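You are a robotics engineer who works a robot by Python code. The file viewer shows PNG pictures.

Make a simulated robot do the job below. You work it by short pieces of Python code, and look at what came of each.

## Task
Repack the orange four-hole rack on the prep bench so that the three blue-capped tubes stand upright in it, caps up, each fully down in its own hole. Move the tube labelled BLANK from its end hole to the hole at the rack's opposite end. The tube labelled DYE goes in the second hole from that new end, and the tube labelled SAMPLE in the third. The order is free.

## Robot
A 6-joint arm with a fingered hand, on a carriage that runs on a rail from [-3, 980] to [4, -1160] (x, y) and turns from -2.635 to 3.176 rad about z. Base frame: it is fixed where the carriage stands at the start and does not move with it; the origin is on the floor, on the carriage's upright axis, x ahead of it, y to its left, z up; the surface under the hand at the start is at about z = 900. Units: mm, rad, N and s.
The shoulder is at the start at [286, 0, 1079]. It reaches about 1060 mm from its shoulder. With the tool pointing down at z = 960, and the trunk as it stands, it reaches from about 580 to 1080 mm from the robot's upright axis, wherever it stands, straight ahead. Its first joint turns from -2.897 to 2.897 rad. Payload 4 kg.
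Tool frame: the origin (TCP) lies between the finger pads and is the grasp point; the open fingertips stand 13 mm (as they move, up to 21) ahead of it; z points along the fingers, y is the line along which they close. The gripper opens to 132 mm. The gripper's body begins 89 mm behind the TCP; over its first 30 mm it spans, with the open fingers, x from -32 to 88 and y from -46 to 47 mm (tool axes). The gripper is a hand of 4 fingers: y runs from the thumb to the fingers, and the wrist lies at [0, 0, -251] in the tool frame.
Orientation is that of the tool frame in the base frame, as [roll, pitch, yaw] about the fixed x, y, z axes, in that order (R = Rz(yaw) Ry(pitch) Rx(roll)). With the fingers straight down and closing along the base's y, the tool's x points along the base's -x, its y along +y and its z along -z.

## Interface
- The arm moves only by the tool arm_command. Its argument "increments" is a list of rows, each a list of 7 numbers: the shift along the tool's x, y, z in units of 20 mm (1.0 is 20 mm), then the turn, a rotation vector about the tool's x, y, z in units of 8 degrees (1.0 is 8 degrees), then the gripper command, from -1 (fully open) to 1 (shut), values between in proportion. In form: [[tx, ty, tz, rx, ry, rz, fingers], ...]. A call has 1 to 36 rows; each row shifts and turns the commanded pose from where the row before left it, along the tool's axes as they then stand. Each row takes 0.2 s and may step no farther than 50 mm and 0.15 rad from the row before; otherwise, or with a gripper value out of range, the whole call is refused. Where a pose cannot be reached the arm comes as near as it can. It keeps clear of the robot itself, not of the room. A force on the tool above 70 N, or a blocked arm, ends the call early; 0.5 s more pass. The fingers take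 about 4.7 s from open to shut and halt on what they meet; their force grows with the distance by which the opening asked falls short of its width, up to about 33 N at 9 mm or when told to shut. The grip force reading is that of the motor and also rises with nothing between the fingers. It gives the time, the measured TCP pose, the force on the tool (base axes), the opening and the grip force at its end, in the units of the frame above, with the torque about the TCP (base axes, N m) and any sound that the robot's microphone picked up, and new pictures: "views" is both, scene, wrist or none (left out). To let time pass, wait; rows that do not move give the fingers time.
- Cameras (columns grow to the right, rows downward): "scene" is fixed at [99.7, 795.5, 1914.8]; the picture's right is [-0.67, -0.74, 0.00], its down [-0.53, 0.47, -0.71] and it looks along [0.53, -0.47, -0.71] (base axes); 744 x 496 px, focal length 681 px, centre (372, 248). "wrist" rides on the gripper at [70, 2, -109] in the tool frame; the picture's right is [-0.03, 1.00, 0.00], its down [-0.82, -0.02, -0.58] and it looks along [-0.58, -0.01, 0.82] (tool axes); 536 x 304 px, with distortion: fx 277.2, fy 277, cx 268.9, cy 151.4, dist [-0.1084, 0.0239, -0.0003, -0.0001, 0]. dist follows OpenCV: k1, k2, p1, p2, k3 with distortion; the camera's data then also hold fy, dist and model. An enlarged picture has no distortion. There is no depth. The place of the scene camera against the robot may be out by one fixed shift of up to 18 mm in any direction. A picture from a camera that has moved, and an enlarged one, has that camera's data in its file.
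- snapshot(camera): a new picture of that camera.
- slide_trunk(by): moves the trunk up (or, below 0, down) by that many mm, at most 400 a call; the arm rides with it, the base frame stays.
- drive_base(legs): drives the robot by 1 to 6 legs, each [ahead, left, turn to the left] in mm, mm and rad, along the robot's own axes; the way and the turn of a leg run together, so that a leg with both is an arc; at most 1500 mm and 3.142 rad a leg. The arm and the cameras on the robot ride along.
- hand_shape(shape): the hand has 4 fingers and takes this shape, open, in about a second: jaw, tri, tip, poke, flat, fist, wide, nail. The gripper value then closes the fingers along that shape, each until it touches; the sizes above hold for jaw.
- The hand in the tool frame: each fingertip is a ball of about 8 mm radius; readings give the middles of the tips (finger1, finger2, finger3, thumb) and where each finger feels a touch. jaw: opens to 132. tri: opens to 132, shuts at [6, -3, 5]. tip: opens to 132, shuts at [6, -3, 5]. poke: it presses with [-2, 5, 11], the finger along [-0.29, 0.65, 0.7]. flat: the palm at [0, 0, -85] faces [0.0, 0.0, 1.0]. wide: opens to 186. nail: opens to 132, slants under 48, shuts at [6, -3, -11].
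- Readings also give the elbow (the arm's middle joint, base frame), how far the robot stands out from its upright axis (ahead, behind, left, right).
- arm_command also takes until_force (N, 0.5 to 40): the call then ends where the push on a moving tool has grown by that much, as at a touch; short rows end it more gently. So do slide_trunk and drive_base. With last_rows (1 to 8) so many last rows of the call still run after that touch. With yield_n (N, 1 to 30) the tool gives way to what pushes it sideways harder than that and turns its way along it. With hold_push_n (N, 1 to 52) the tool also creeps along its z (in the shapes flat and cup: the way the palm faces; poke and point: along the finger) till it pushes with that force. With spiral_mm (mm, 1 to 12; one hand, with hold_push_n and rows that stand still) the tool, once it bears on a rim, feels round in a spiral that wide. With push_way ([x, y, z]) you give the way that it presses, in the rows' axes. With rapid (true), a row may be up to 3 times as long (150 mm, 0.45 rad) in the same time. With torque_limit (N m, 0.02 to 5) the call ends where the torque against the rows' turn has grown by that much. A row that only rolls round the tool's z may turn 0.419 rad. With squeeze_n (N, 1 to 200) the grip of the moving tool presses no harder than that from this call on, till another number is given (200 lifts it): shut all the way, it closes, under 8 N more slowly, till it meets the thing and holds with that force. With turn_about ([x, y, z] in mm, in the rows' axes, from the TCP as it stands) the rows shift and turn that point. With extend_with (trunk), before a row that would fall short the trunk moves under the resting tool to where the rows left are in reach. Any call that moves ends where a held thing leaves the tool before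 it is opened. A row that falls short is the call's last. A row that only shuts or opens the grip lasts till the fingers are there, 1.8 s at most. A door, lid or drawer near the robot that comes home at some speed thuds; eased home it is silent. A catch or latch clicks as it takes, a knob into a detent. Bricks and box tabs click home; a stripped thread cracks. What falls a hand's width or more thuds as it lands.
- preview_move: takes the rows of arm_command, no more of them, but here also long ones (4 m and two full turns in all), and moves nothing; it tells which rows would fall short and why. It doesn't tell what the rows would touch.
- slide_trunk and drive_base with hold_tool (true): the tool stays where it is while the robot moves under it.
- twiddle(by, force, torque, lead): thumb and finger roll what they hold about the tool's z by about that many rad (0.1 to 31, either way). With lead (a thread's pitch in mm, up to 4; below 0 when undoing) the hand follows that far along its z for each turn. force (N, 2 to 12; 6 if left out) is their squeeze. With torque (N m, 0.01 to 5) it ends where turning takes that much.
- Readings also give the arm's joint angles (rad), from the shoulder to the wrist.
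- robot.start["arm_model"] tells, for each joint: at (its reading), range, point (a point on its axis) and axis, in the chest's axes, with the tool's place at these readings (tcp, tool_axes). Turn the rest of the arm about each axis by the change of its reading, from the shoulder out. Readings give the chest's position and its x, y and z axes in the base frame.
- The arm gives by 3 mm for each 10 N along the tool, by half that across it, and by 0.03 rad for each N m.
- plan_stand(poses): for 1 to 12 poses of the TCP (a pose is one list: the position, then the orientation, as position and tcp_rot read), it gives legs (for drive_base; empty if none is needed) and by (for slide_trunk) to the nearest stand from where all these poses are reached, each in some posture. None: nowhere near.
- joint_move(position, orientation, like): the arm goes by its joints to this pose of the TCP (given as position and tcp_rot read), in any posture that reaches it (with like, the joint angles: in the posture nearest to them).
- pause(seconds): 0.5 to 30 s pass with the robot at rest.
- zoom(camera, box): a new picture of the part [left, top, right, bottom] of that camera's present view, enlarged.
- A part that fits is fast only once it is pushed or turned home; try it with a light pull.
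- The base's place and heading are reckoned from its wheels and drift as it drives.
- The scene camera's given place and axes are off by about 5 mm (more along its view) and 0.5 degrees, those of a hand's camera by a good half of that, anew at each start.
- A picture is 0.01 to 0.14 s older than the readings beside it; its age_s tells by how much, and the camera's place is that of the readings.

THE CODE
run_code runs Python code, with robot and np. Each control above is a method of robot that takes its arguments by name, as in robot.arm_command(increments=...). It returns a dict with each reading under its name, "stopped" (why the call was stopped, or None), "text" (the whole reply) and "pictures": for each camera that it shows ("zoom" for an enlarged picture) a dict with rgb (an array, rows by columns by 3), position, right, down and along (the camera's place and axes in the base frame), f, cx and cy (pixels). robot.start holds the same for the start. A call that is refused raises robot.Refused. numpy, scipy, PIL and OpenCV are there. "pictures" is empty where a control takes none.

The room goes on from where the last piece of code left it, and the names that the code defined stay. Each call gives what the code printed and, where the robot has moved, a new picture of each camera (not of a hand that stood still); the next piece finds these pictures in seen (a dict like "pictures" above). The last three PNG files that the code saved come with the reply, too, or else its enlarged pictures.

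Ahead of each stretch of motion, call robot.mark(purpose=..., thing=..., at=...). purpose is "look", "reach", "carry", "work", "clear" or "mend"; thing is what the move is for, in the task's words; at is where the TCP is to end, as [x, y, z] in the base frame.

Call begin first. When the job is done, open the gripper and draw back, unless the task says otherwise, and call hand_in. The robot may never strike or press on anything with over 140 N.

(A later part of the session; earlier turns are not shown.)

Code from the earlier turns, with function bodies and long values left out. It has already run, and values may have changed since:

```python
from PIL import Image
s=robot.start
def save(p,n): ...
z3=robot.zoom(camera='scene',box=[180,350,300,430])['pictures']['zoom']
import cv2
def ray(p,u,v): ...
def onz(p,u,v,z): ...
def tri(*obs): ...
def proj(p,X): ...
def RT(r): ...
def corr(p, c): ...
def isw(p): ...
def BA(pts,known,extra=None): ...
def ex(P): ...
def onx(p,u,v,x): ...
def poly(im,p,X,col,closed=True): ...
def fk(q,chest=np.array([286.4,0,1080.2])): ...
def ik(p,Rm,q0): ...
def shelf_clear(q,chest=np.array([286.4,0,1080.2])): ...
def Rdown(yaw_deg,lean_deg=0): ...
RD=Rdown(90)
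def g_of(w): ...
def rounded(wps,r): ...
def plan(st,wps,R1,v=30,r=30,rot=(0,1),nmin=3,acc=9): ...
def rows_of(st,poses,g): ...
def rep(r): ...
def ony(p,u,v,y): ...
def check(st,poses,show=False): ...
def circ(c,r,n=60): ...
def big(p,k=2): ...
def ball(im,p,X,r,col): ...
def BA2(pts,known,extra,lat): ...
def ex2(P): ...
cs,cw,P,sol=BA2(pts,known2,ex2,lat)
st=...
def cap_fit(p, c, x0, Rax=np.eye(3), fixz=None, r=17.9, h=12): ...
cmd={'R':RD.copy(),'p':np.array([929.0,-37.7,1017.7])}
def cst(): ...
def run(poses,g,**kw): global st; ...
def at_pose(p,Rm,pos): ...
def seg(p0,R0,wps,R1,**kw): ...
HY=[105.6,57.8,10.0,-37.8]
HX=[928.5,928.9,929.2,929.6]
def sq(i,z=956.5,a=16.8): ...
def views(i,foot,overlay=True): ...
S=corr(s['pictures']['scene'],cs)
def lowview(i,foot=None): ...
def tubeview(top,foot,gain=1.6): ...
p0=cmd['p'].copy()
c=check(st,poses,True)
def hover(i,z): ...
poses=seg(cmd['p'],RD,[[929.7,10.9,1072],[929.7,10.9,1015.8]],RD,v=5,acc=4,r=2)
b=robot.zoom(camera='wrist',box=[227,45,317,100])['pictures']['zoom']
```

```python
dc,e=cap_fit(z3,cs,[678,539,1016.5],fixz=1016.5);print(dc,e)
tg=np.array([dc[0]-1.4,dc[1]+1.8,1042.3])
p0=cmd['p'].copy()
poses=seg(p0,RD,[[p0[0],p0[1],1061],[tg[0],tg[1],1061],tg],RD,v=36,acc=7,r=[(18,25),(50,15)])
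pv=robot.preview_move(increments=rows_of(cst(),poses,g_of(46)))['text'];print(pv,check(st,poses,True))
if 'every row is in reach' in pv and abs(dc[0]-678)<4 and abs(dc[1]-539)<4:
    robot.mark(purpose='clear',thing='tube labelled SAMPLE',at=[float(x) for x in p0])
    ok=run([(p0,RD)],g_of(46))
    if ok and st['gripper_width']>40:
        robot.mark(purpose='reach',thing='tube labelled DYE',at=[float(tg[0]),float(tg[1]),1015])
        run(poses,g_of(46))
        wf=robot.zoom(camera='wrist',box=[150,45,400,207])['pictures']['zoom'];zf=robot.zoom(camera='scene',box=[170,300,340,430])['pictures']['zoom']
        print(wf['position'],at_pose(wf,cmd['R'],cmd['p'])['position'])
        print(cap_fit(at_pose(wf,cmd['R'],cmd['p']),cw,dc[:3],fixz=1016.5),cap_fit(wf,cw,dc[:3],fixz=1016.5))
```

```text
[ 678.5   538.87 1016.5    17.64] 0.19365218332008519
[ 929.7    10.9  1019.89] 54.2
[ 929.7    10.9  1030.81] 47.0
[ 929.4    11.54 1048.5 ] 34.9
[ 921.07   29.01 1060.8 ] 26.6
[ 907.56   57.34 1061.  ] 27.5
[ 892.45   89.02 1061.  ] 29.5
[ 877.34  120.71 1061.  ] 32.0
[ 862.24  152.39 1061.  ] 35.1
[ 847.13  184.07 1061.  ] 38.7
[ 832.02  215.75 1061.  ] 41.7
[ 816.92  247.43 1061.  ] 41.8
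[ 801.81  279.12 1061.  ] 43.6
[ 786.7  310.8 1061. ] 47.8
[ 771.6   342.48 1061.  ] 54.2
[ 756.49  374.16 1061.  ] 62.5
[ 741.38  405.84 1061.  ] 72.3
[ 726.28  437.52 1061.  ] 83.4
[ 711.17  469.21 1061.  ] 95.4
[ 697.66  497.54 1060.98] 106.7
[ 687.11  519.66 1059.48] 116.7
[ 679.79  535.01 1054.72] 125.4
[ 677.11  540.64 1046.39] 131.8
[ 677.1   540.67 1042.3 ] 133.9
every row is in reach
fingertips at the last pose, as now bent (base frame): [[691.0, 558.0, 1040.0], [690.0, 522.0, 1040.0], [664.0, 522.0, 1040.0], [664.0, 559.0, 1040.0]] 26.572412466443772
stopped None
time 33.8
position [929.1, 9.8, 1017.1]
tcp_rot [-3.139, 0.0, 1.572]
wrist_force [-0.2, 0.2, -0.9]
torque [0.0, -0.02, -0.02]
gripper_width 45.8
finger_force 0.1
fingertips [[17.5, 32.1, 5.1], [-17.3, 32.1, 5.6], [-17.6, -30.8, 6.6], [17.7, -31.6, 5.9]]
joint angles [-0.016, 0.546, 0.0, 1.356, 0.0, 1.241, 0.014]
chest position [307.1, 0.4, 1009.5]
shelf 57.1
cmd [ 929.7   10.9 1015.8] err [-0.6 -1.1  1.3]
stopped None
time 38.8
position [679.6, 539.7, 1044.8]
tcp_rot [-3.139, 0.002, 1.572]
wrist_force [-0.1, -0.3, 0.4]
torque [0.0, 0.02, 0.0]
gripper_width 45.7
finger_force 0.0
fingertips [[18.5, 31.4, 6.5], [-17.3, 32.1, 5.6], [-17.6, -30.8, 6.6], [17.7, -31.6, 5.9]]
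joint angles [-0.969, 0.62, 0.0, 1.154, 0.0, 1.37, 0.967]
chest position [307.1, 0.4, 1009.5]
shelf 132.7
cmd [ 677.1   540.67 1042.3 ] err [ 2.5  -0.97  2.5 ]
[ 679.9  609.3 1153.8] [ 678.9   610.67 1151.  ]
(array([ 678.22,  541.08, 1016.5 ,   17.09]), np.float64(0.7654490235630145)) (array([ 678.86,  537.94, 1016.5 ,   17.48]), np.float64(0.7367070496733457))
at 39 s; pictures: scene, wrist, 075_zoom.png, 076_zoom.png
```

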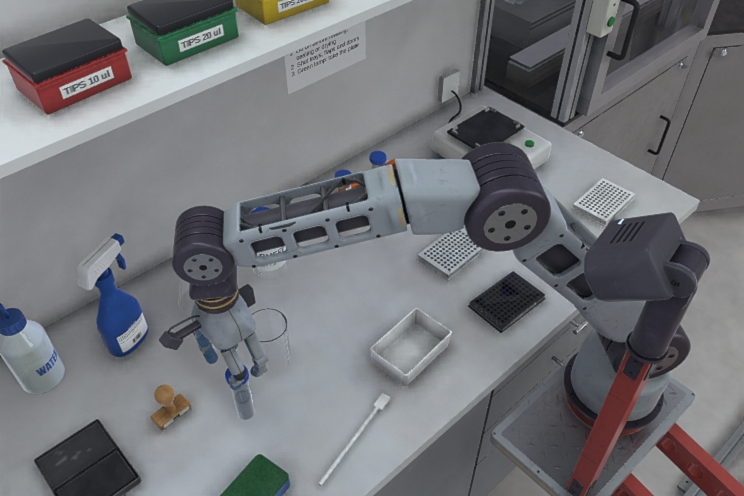

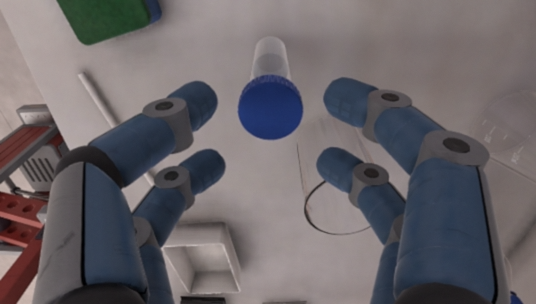

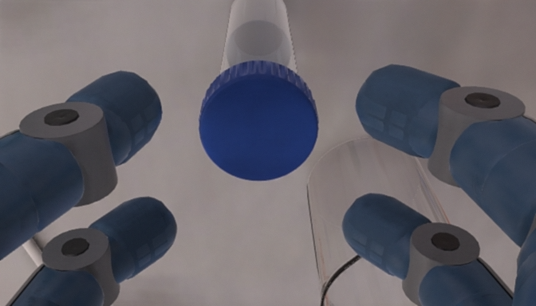

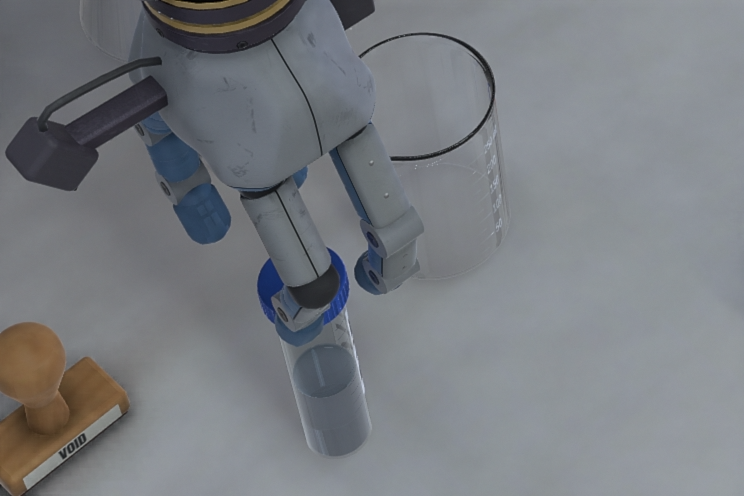

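```python
cmd['p']=np.array([678.4,539.6,1044.6])
robot.mark(purpose='reach',thing='tube labelled DYE',at=[678.2,539.9,1015.2])
ok=run(seg(cmd['p'],RD,[[678.2,539.9,1015.2]],RD,v=11,acc=6),g_of(38))
if ok: run([(cmd['p'],RD)],1,squeeze_n=12);print(st.get('touch'))
QS,QW=tubeview([678.5,538.9,1016.5],[678.5,538.9,901.7])
ZF=corr(zf,cs)
print('beaker rim',[ (z,onz(ZF,420,97,z)) for z in (985,995,1005)],'foot',onz(ZF,443,215,902),'r',np.linalg.norm(onz(ZF,420,97,995)-onz(ZF,495,90,995)))
```

```text
stopped None
time 40.1
position [676.9, 538.3, 1016.1]
tcp_rot [-3.139, 0.002, 1.572]
wrist_force [-0.3, -0.6, -0.3]
torque [0.02, 0.01, 0.01]
gripper_width 37.3
finger_force 0.0
fingertips [[18.3, 27.4, 5.1], [-17.9, 26.6, 5.1], [-18.7, -26.9, 4.7], [17.9, -26.6, 5.3]]
joint angles [-0.969, 0.628, 0.0, 1.218, 0.0, 1.299, 0.967]
chest position [307.1, 0.4, 1009.5]
shelf 150.1
cmd [ 678.2  539.9 1015.2] err [-1.3 -1.6  0.9]
stopped None
time 41.5
position [677.0, 538.4, 1016.3]
tcp_rot [-3.139, 0.0, 1.572]
wrist_force [0.5, 0.1, 0.2]
torque [-0.01, 0.02, 0.0]
gripper_width 15.2
finger_force 8.2
fingertips [[18.8, 14.7, 5.1], [-18.3, 13.5, 4.5], [-18.0, -14.2, 4.1], [18.3, -14.5, 4.1]]
joint angles [-0.969, 0.628, 0.0, 1.218, 0.0, 1.299, 0.967]
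chest position [307.1, 0.4, 1009.5]
shelf 150.1
cmd [ 678.2  539.9 1015.2] err [-1.2 -1.5  1.1]
[[15.3, 10.2, 4.4], [-14.6, 11.2, 3.7], [-14.3, -9.1, 5.6], [13.4, -11.3, 4.2]]
[ 678.3  608.7 1123.9]
beaker rim [(985, array([743.62, 436.08, 985.  ])), (995, array([736.46, 439.94, 995.  ])), (1005, array([ 729.3 ,  443.81, 1005.  ]))] foot [739.02 437.47 902.  ] r 32.996377475528504
at 42 s; pictures: scene, wrist, a.png, b.png
```

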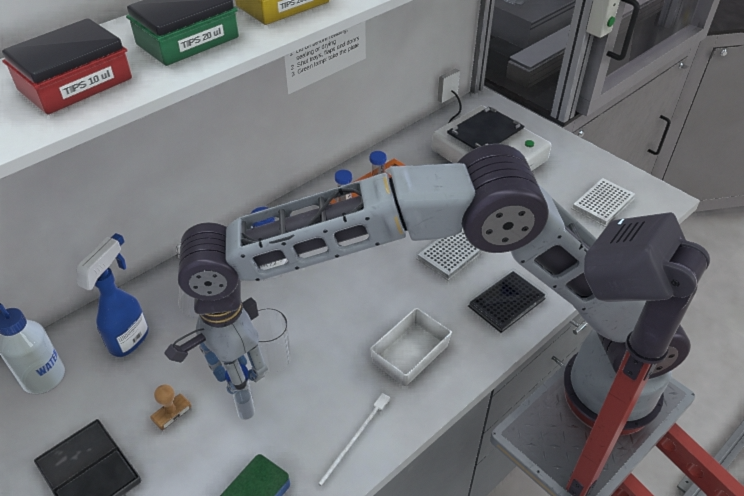

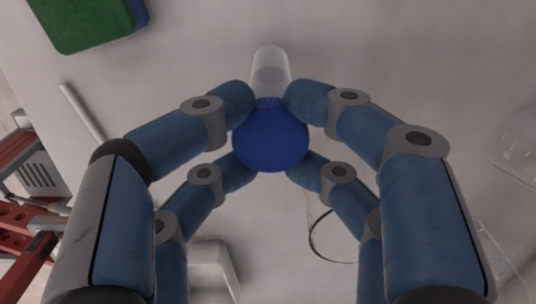

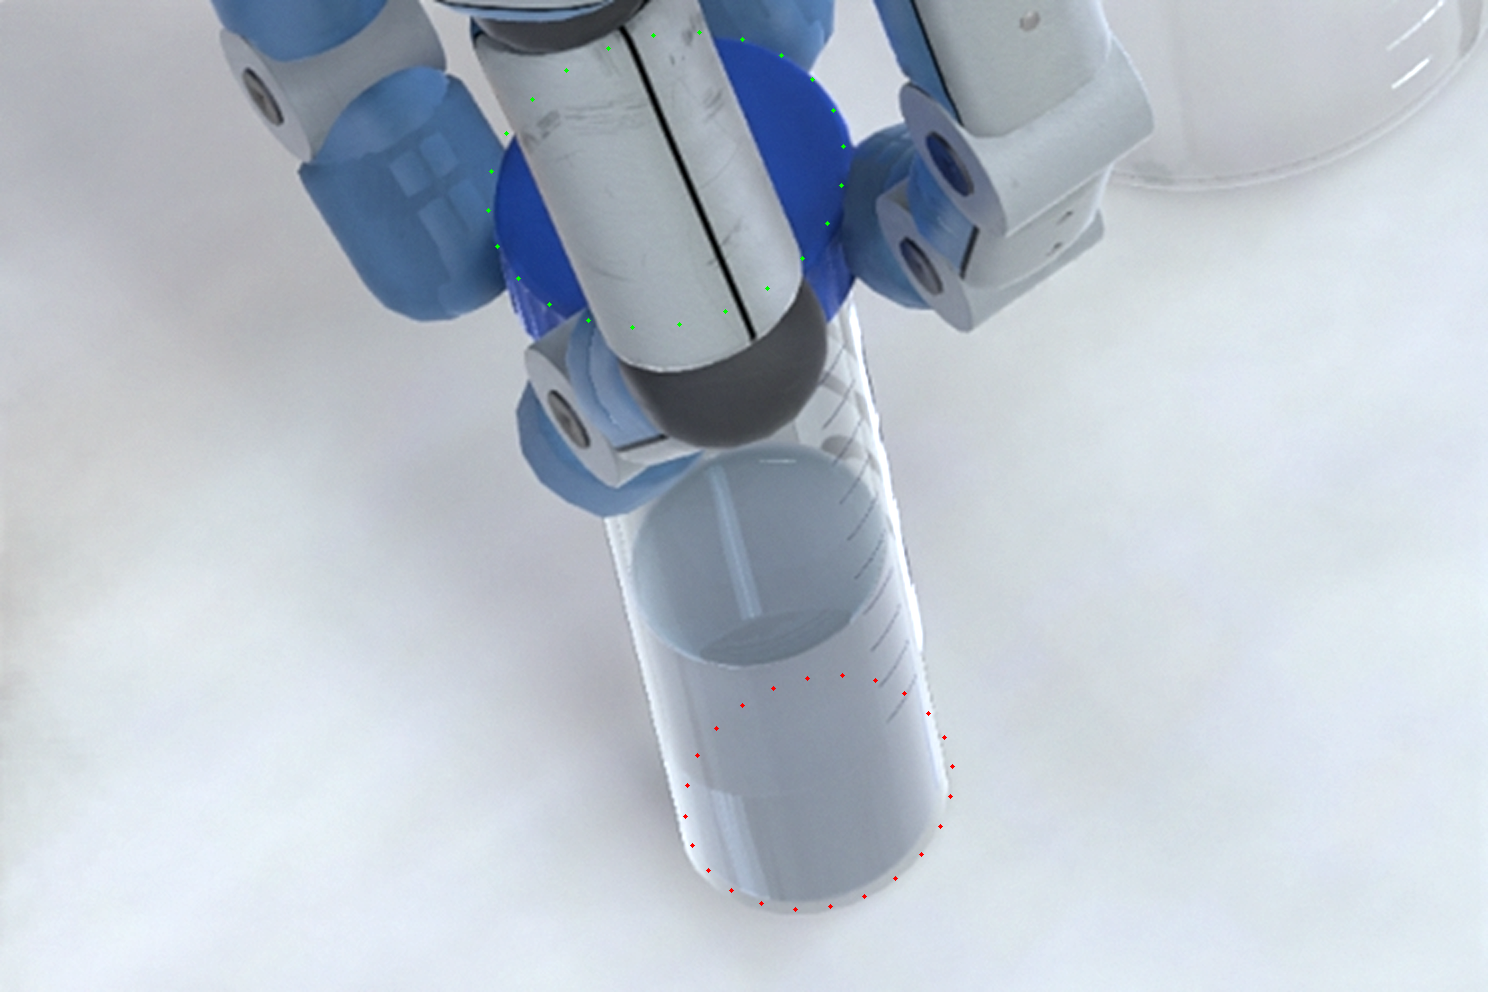

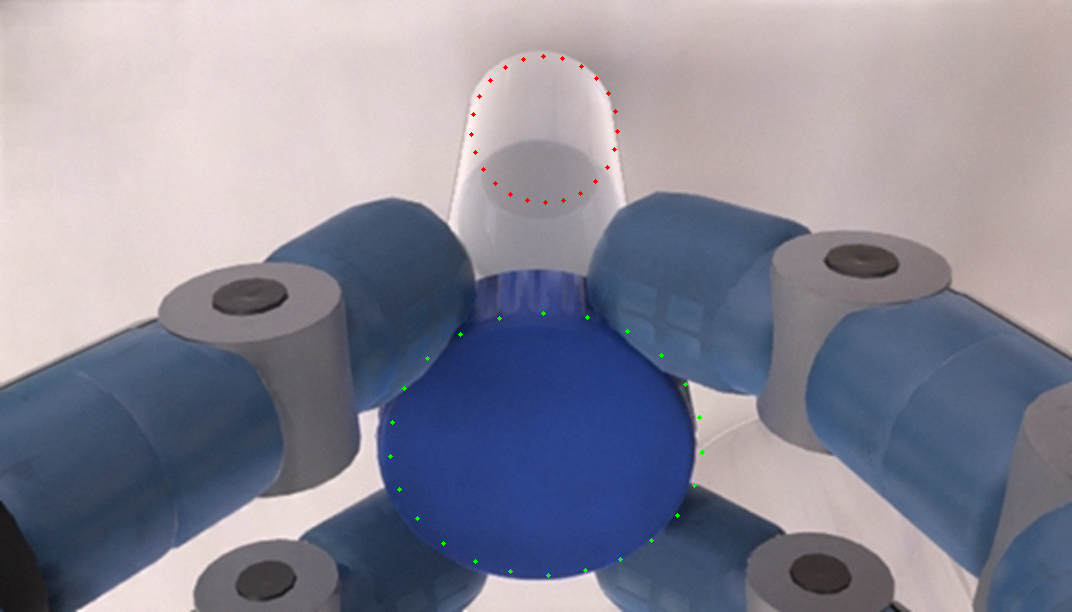

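```python
robot.mark(purpose='carry',thing='tube labelled DYE',at=[929.1,57.2,1018])
p0=cmd['p'].copy()
poses=seg(p0,RD,[p0+[0,0,55],[655,400,1083],[835,57.2,1081],[929.1,57.2,1079]],RD,v=30,acc=5,r=[(35,40),(70,70),(70,47)])
c=check(st,poses)
PP=np.array([p for p,_ in poses]);PD=np.concatenate([np.linspace(a,b,10) for a,b in zip(PP[:-1],PP[1:])])
gaps={n:round(float(np.linalg.norm(PD[:,:2]-xy,axis=1).min()-r-14.5),1) for n,xy,r in(('beaker',[740,438],36),('blank',[928.5,105.6],18),('sample',[929,10],18),('bottle',[931,305],33))}
print(len(poses),c,gaps)
if c>12 and min(gaps.values())>12 and len(poses)<=36:
    run(poses,1);print(st.get('touch'))
    QS,QW=hover(1,963.5)
```

```text
28 13.144870885353548 {'beaker': 25.6, 'blank': 15.9, 'sample': 14.7, 'bottle': 152.7}
stopped None
time 47.5
position [927.6, 57.9, 1077.0]
tcp_rot [-3.139, 0.0, 1.572]
wrist_force [-0.9, 0.7, -0.8]
torque [0.02, 0.0, 0.03]
gripper_width 15.1
finger_force 8.4
fingertips [[17.7, 13.1, 4.4], [-18.3, 13.5, 4.5], [-18.0, -14.2, 4.1], [17.8, -13.8, 4.5]]
joint angles [-0.093, 0.525, 0.0, 1.229, 0.0, 1.389, 0.091]
chest position [307.1, 0.4, 1009.5]
shelf 15.4
cmd [ 929.1   57.2 1079. ] err [-1.5  0.7 -2. ]
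[[15.3, 10.8, 5.0], [-13.5, 10.8, 4.3], [-14.6, -10.0, 5.3], [13.9, -11.0, 3.5]]
[ 929.7  125.9 1187.3]
at 48 s; pictures: scene, wrist, a.png, b.png
```

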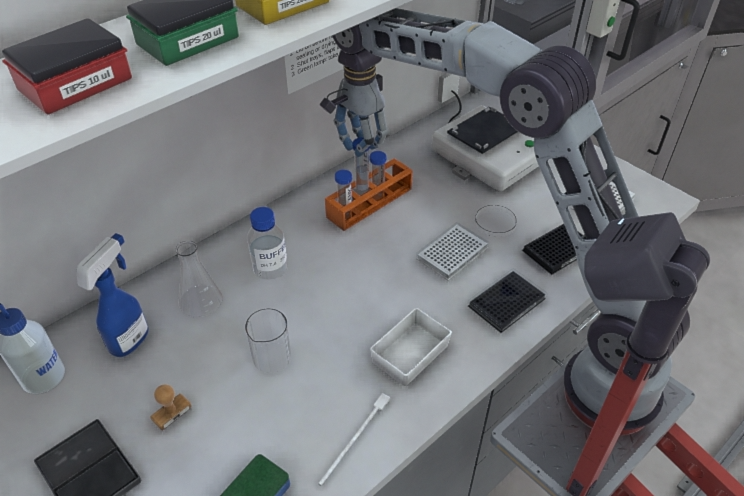

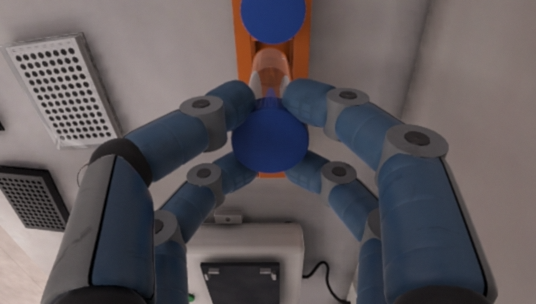

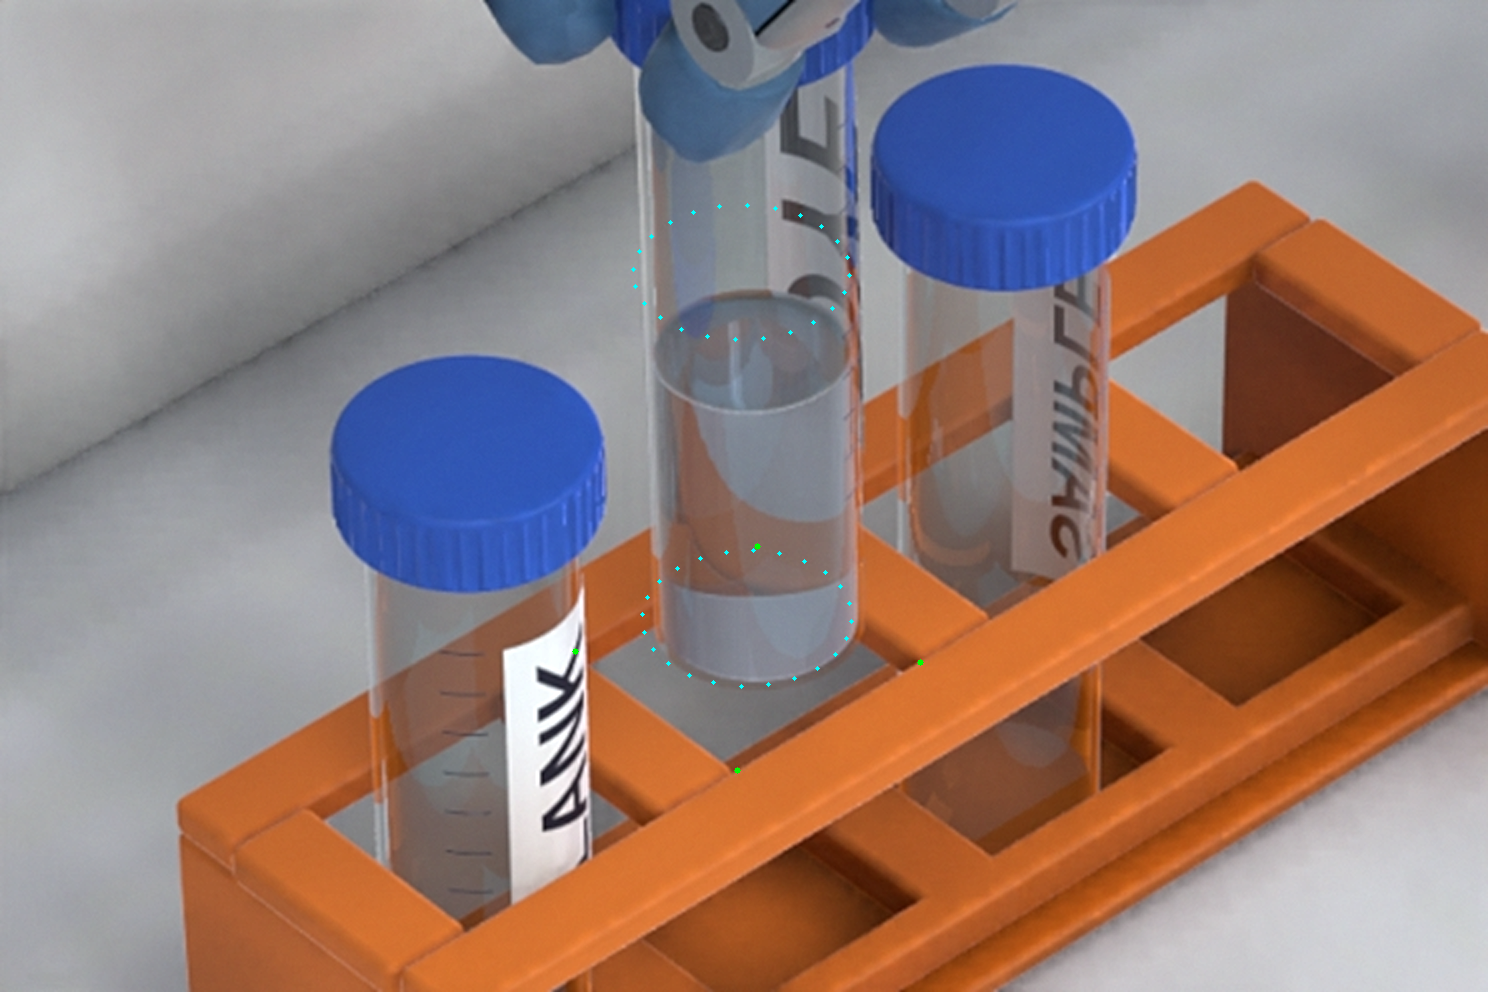

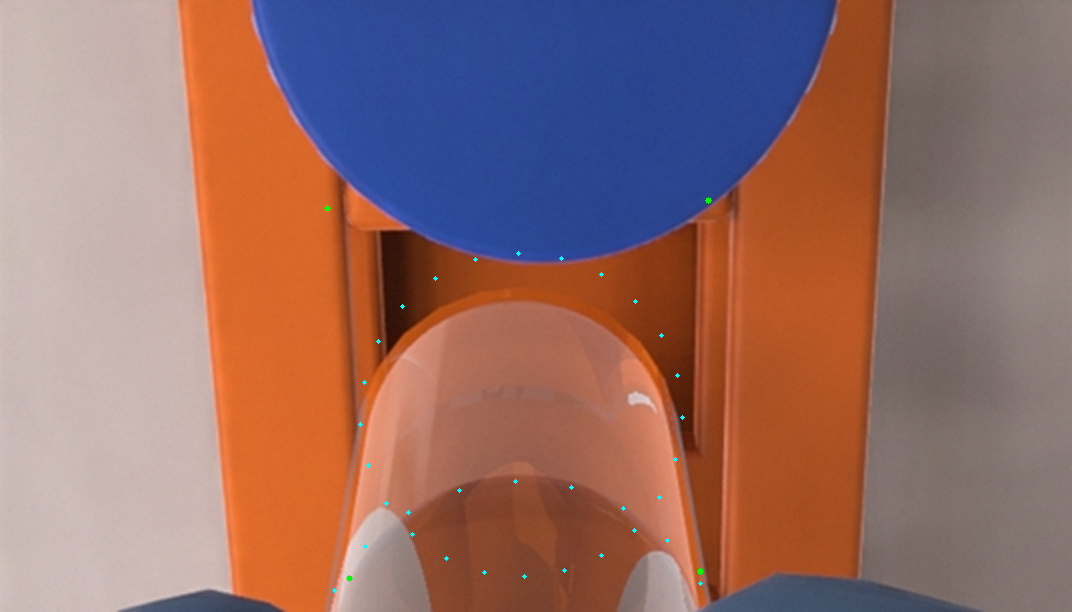

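```python
robot.mark(purpose='carry',thing='tube labelled DYE',at=[930,57.5,1017])
poses=seg(cmd['p'],RD,[[931.0,57.4,1074.5],[931.0,57.4,1018.3]],RD,v=5,acc=4,r=2)
run(poses,1,until_force=4);print(st.get('touch'))
q=lowview(1)
b=robot.zoom(camera='wrist',box=[130,0,410,240])['pictures']['zoom'];print(b['position'])
Image.fromarray(np.clip(big(b)['rgb']*1.6,0,255).astype(np.uint8)).save('b.png')
```

```text
stopped stopped in row 14: the force on the tool changed by as much as was asked; the commanded pose now lies on the row's line, as far along as the tool got
time 51.3
position [929.3, 56.9, 1017.1]
tcp_rot [-3.139, 0.0, 1.572]
wrist_force [0.4, 0.2, -0.3]
torque [0.02, 0.0, 0.01]
gripper_width 14.5
finger_force 12.3
fingertips [[17.7, 13.1, 4.4], [-18.3, 13.1, 3.3], [-17.8, -14.9, 3.3], [19.2, -12.4, 4.2]]
joint angles [-0.091, 0.552, 0.0, 1.342, 0.0, 1.25, 0.091]
chest position [307.1, 0.4, 1009.5]
shelf 55.9
cmd [ 929.1   57.2 1079. ] err [  0.2  -0.3 -61.9]
[[14.3, 9.2, 5.7], [-14.1, 9.7, 3.8], [-14.5, -10.2, 5.3], [14.4, -9.7, 3.1]]
[ 931.9  124.9 1125.5]
at 51 s; pictures: scene, wrist, a.png, b.png
```

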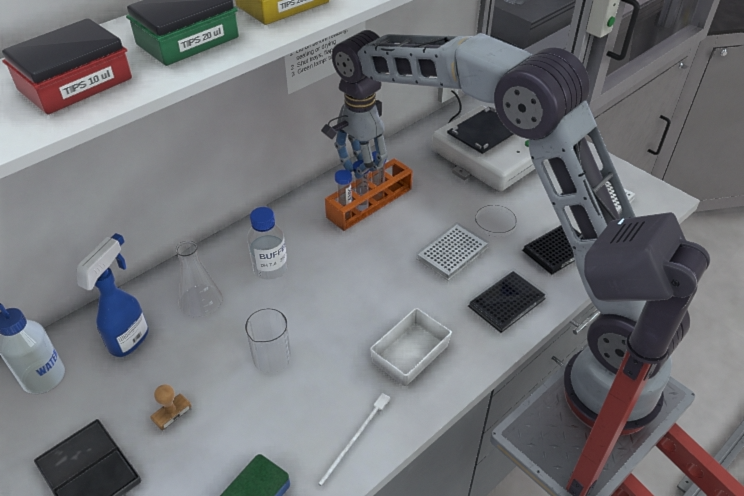

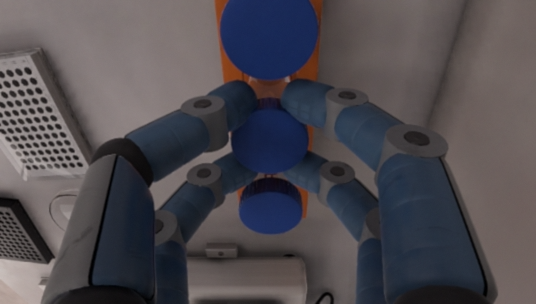

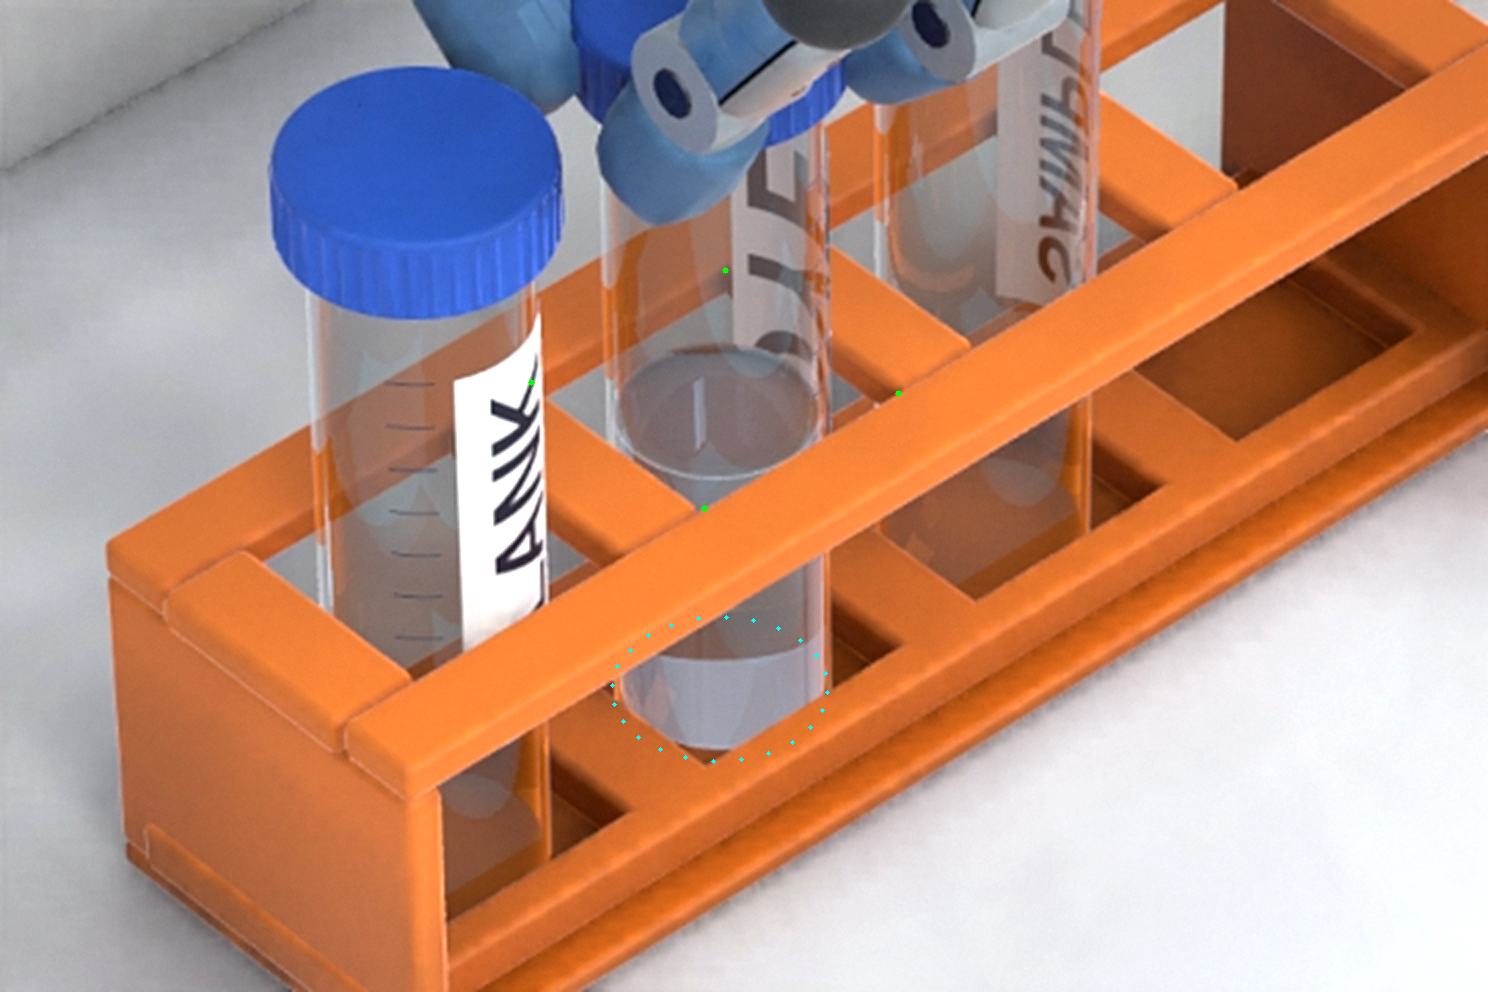

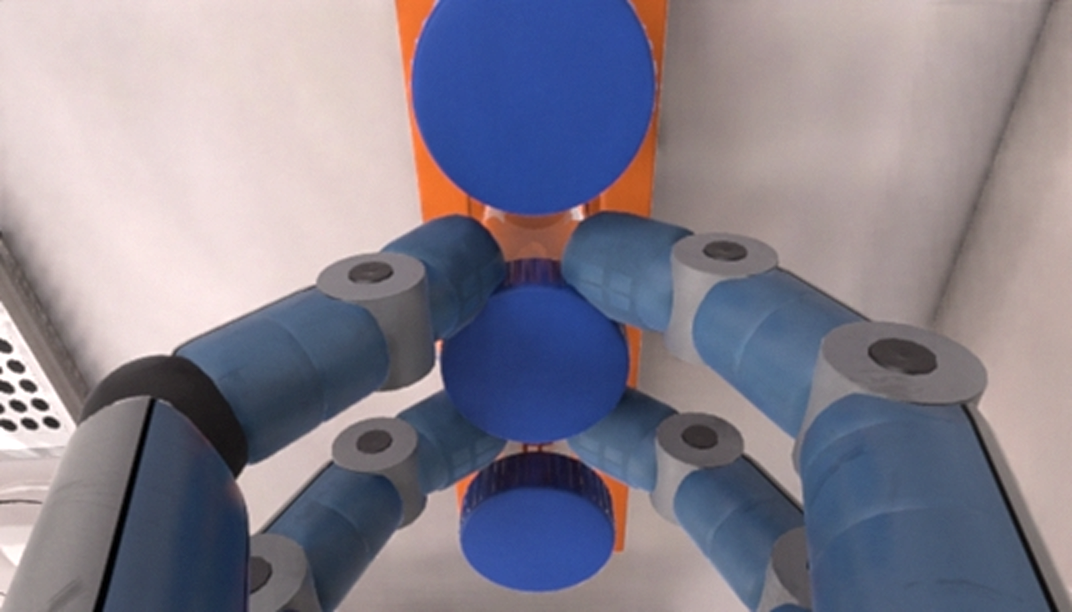

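```python
cmd['p']=np.array([929.5,56.7,1017.0]);p0=cmd['p'].copy()
robot.mark(purpose='clear',thing='tube labelled DYE',at=[730,56.7,1110])
ok=run([(p0,RD)],g_of(46))
if ok and st['gripper_width']>40:
    poses=seg(p0,RD,[[p0[0],p0[1],1060],[830,p0[1],1070],[730,p0[1],1110]],RD,v=28,acc=7,r=[(16,25),(40,40)])
    c=check(st,poses);print(c)
    if c>15: run(poses,[g_of(46)]*4+[g_of(90)])
zz=robot.zoom(camera='scene',box=[305,140,445,235])['pictures']['zoom']
for i in range(3): print(i,cap_fit(zz,cs,[HX[i],HY[i],1019.5],fixz=1019.5),HX[i],HY[i])
a=s['pictures']['scene']['rgb'].astype(int);b=robot.snapshot(camera='scene')['pictures']['scene']['rgb'].astype(int)
Image.fromarray(np.clip(big(zz)['rgb']*1.4,0,255).astype(np.uint8)).save('a.png')
Image.fromarray(np.clip(np.abs(a-b)*4,0,255).astype(np.uint8)).save('b.png')
```

```text
stopped None
time 52.8
position [929.3, 57.0, 1017.0]
tcp_rot [-3.139, 0.0, 1.572]
wrist_force [-0.2, 0.1, -0.5]
torque [0.0, 0.02, 0.0]
gripper_width 46.1
finger_force 0.0
fingertips [[17.9, 30.6, 5.7], [-17.9, 32.4, 4.4], [-17.9, -31.1, 5.5], [18.9, -30.4, 5.6]]
joint angles [-0.091, 0.552, 0.0, 1.342, 0.0, 1.25, 0.091]
chest position [307.1, 0.4, 1009.5]
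shelf 55.9
cmd [ 929.5   56.7 1017. ] err [-0.2  0.3  0. ]
26.71936501183004
stopped None
time 55.8
position [729.3, 56.7, 1109.8]
tcp_rot [-3.141, 0.0, 1.572]
wrist_force [-0.2, -0.8, 0.9]
torque [0.01, 0.0, -0.01]
gripper_width 87.7
finger_force 0.0
fingertips [[18.1, 53.1, 5.3], [-17.9, 52.8, 6.8], [-17.7, -52.5, 5.3], [19.0, -52.7, 4.9]]
joint angles [-0.134, 0.035, 0.0, 1.829, 0.0, 1.278, 0.133]
chest position [307.0, 0.4, 1009.5]
shelf 69.2
cmd [ 730.    56.7 1110. ] err [-0.7  0.  -0.2]
0 (array([ 931.4 ,  104.12, 1019.5 ,   17.56]), np.float64(0.17974206786020602)) 928.5 105.6
1 (array([ 930.73,   56.24, 1019.5 ,   17.5 ]), np.float64(0.20971440390651735)) 928.9 57.8
2 (array([ 930.28,    8.89, 1019.5 ,   17.44]), np.float64(0.24177268331295435)) 929.2 10.0
at 56 s; pictures: scene, wrist, a.png, b.png
```

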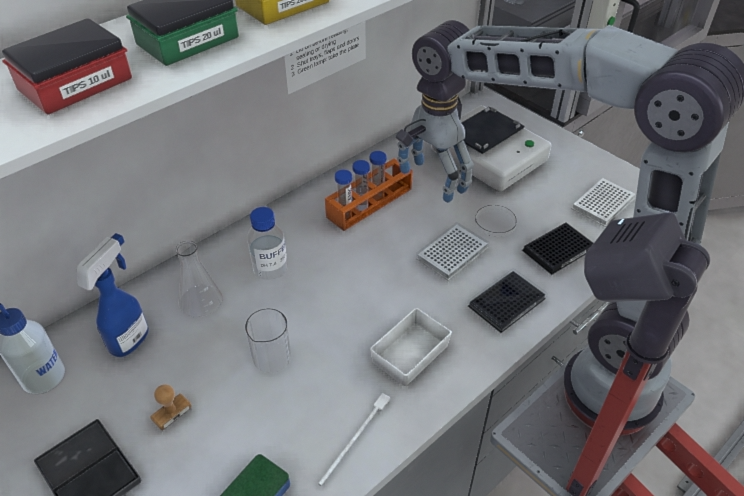

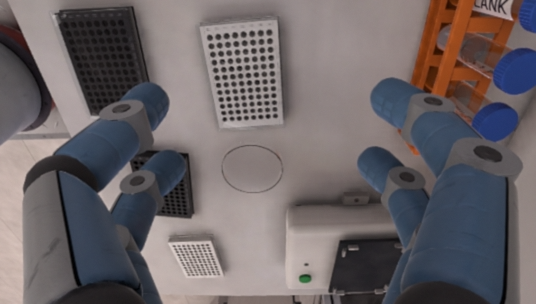

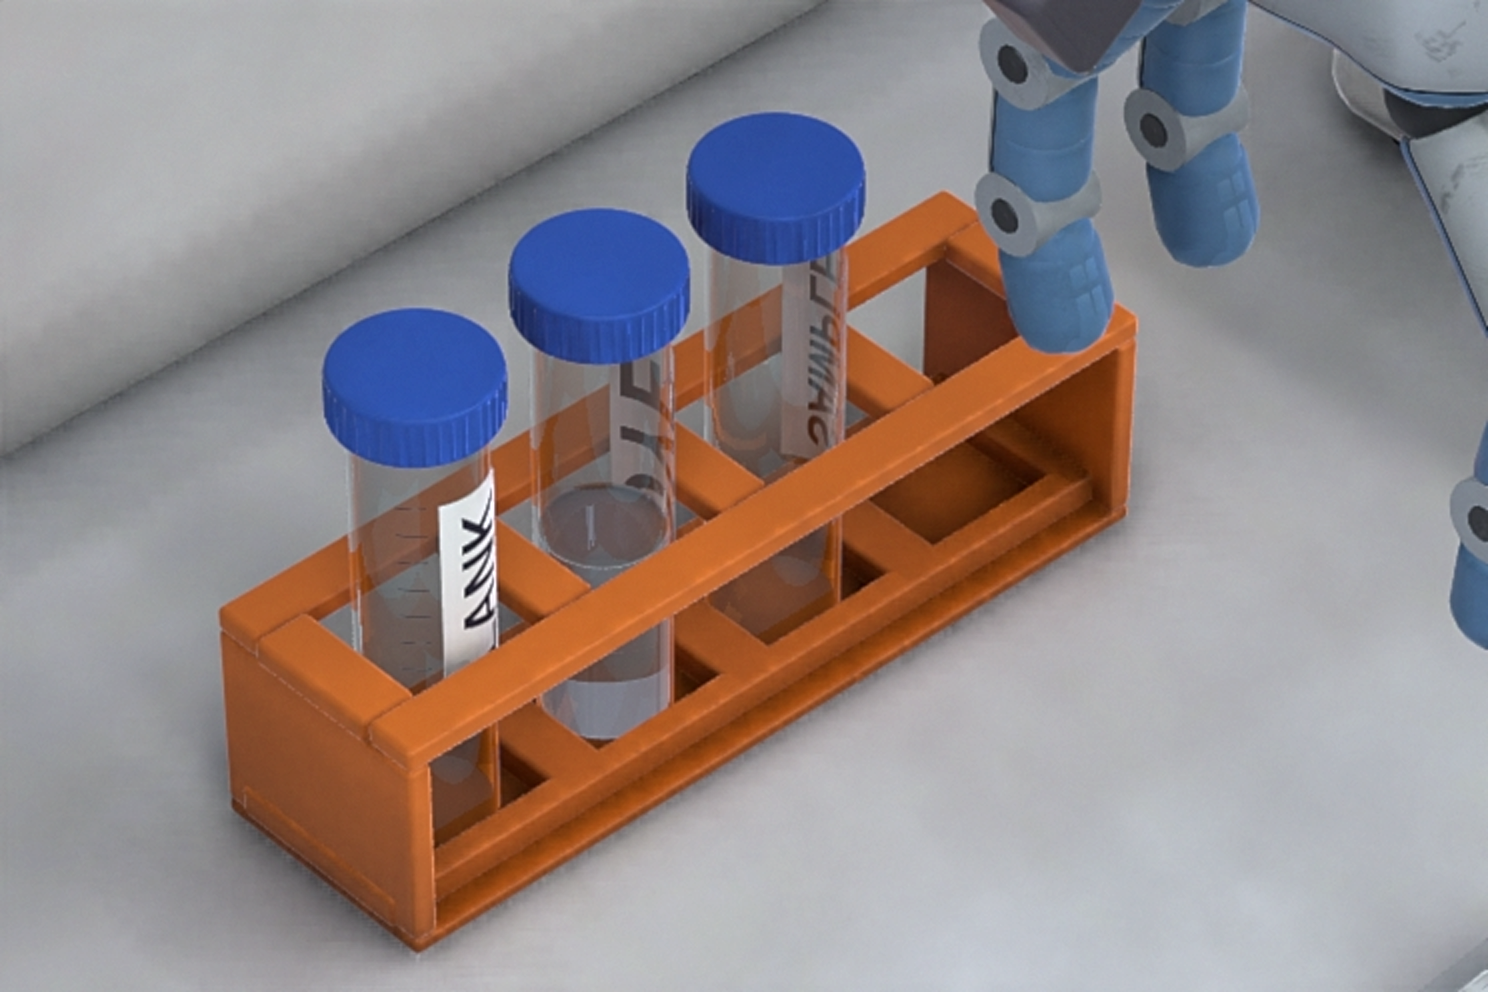

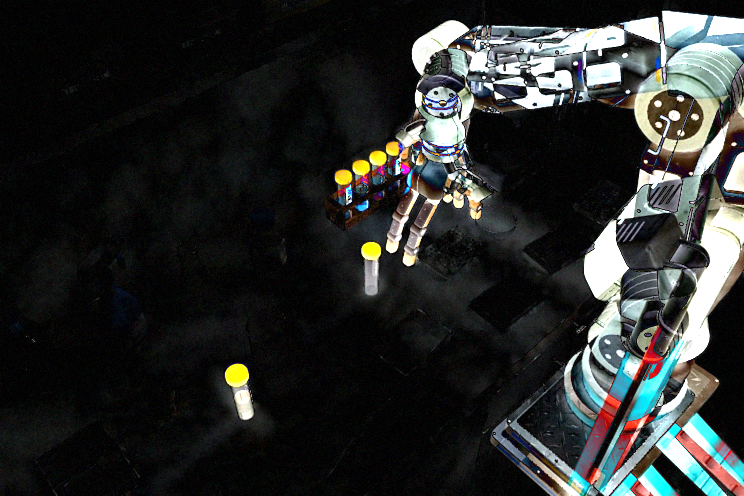

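Request:
hand_in()

```text
Handed in.
```

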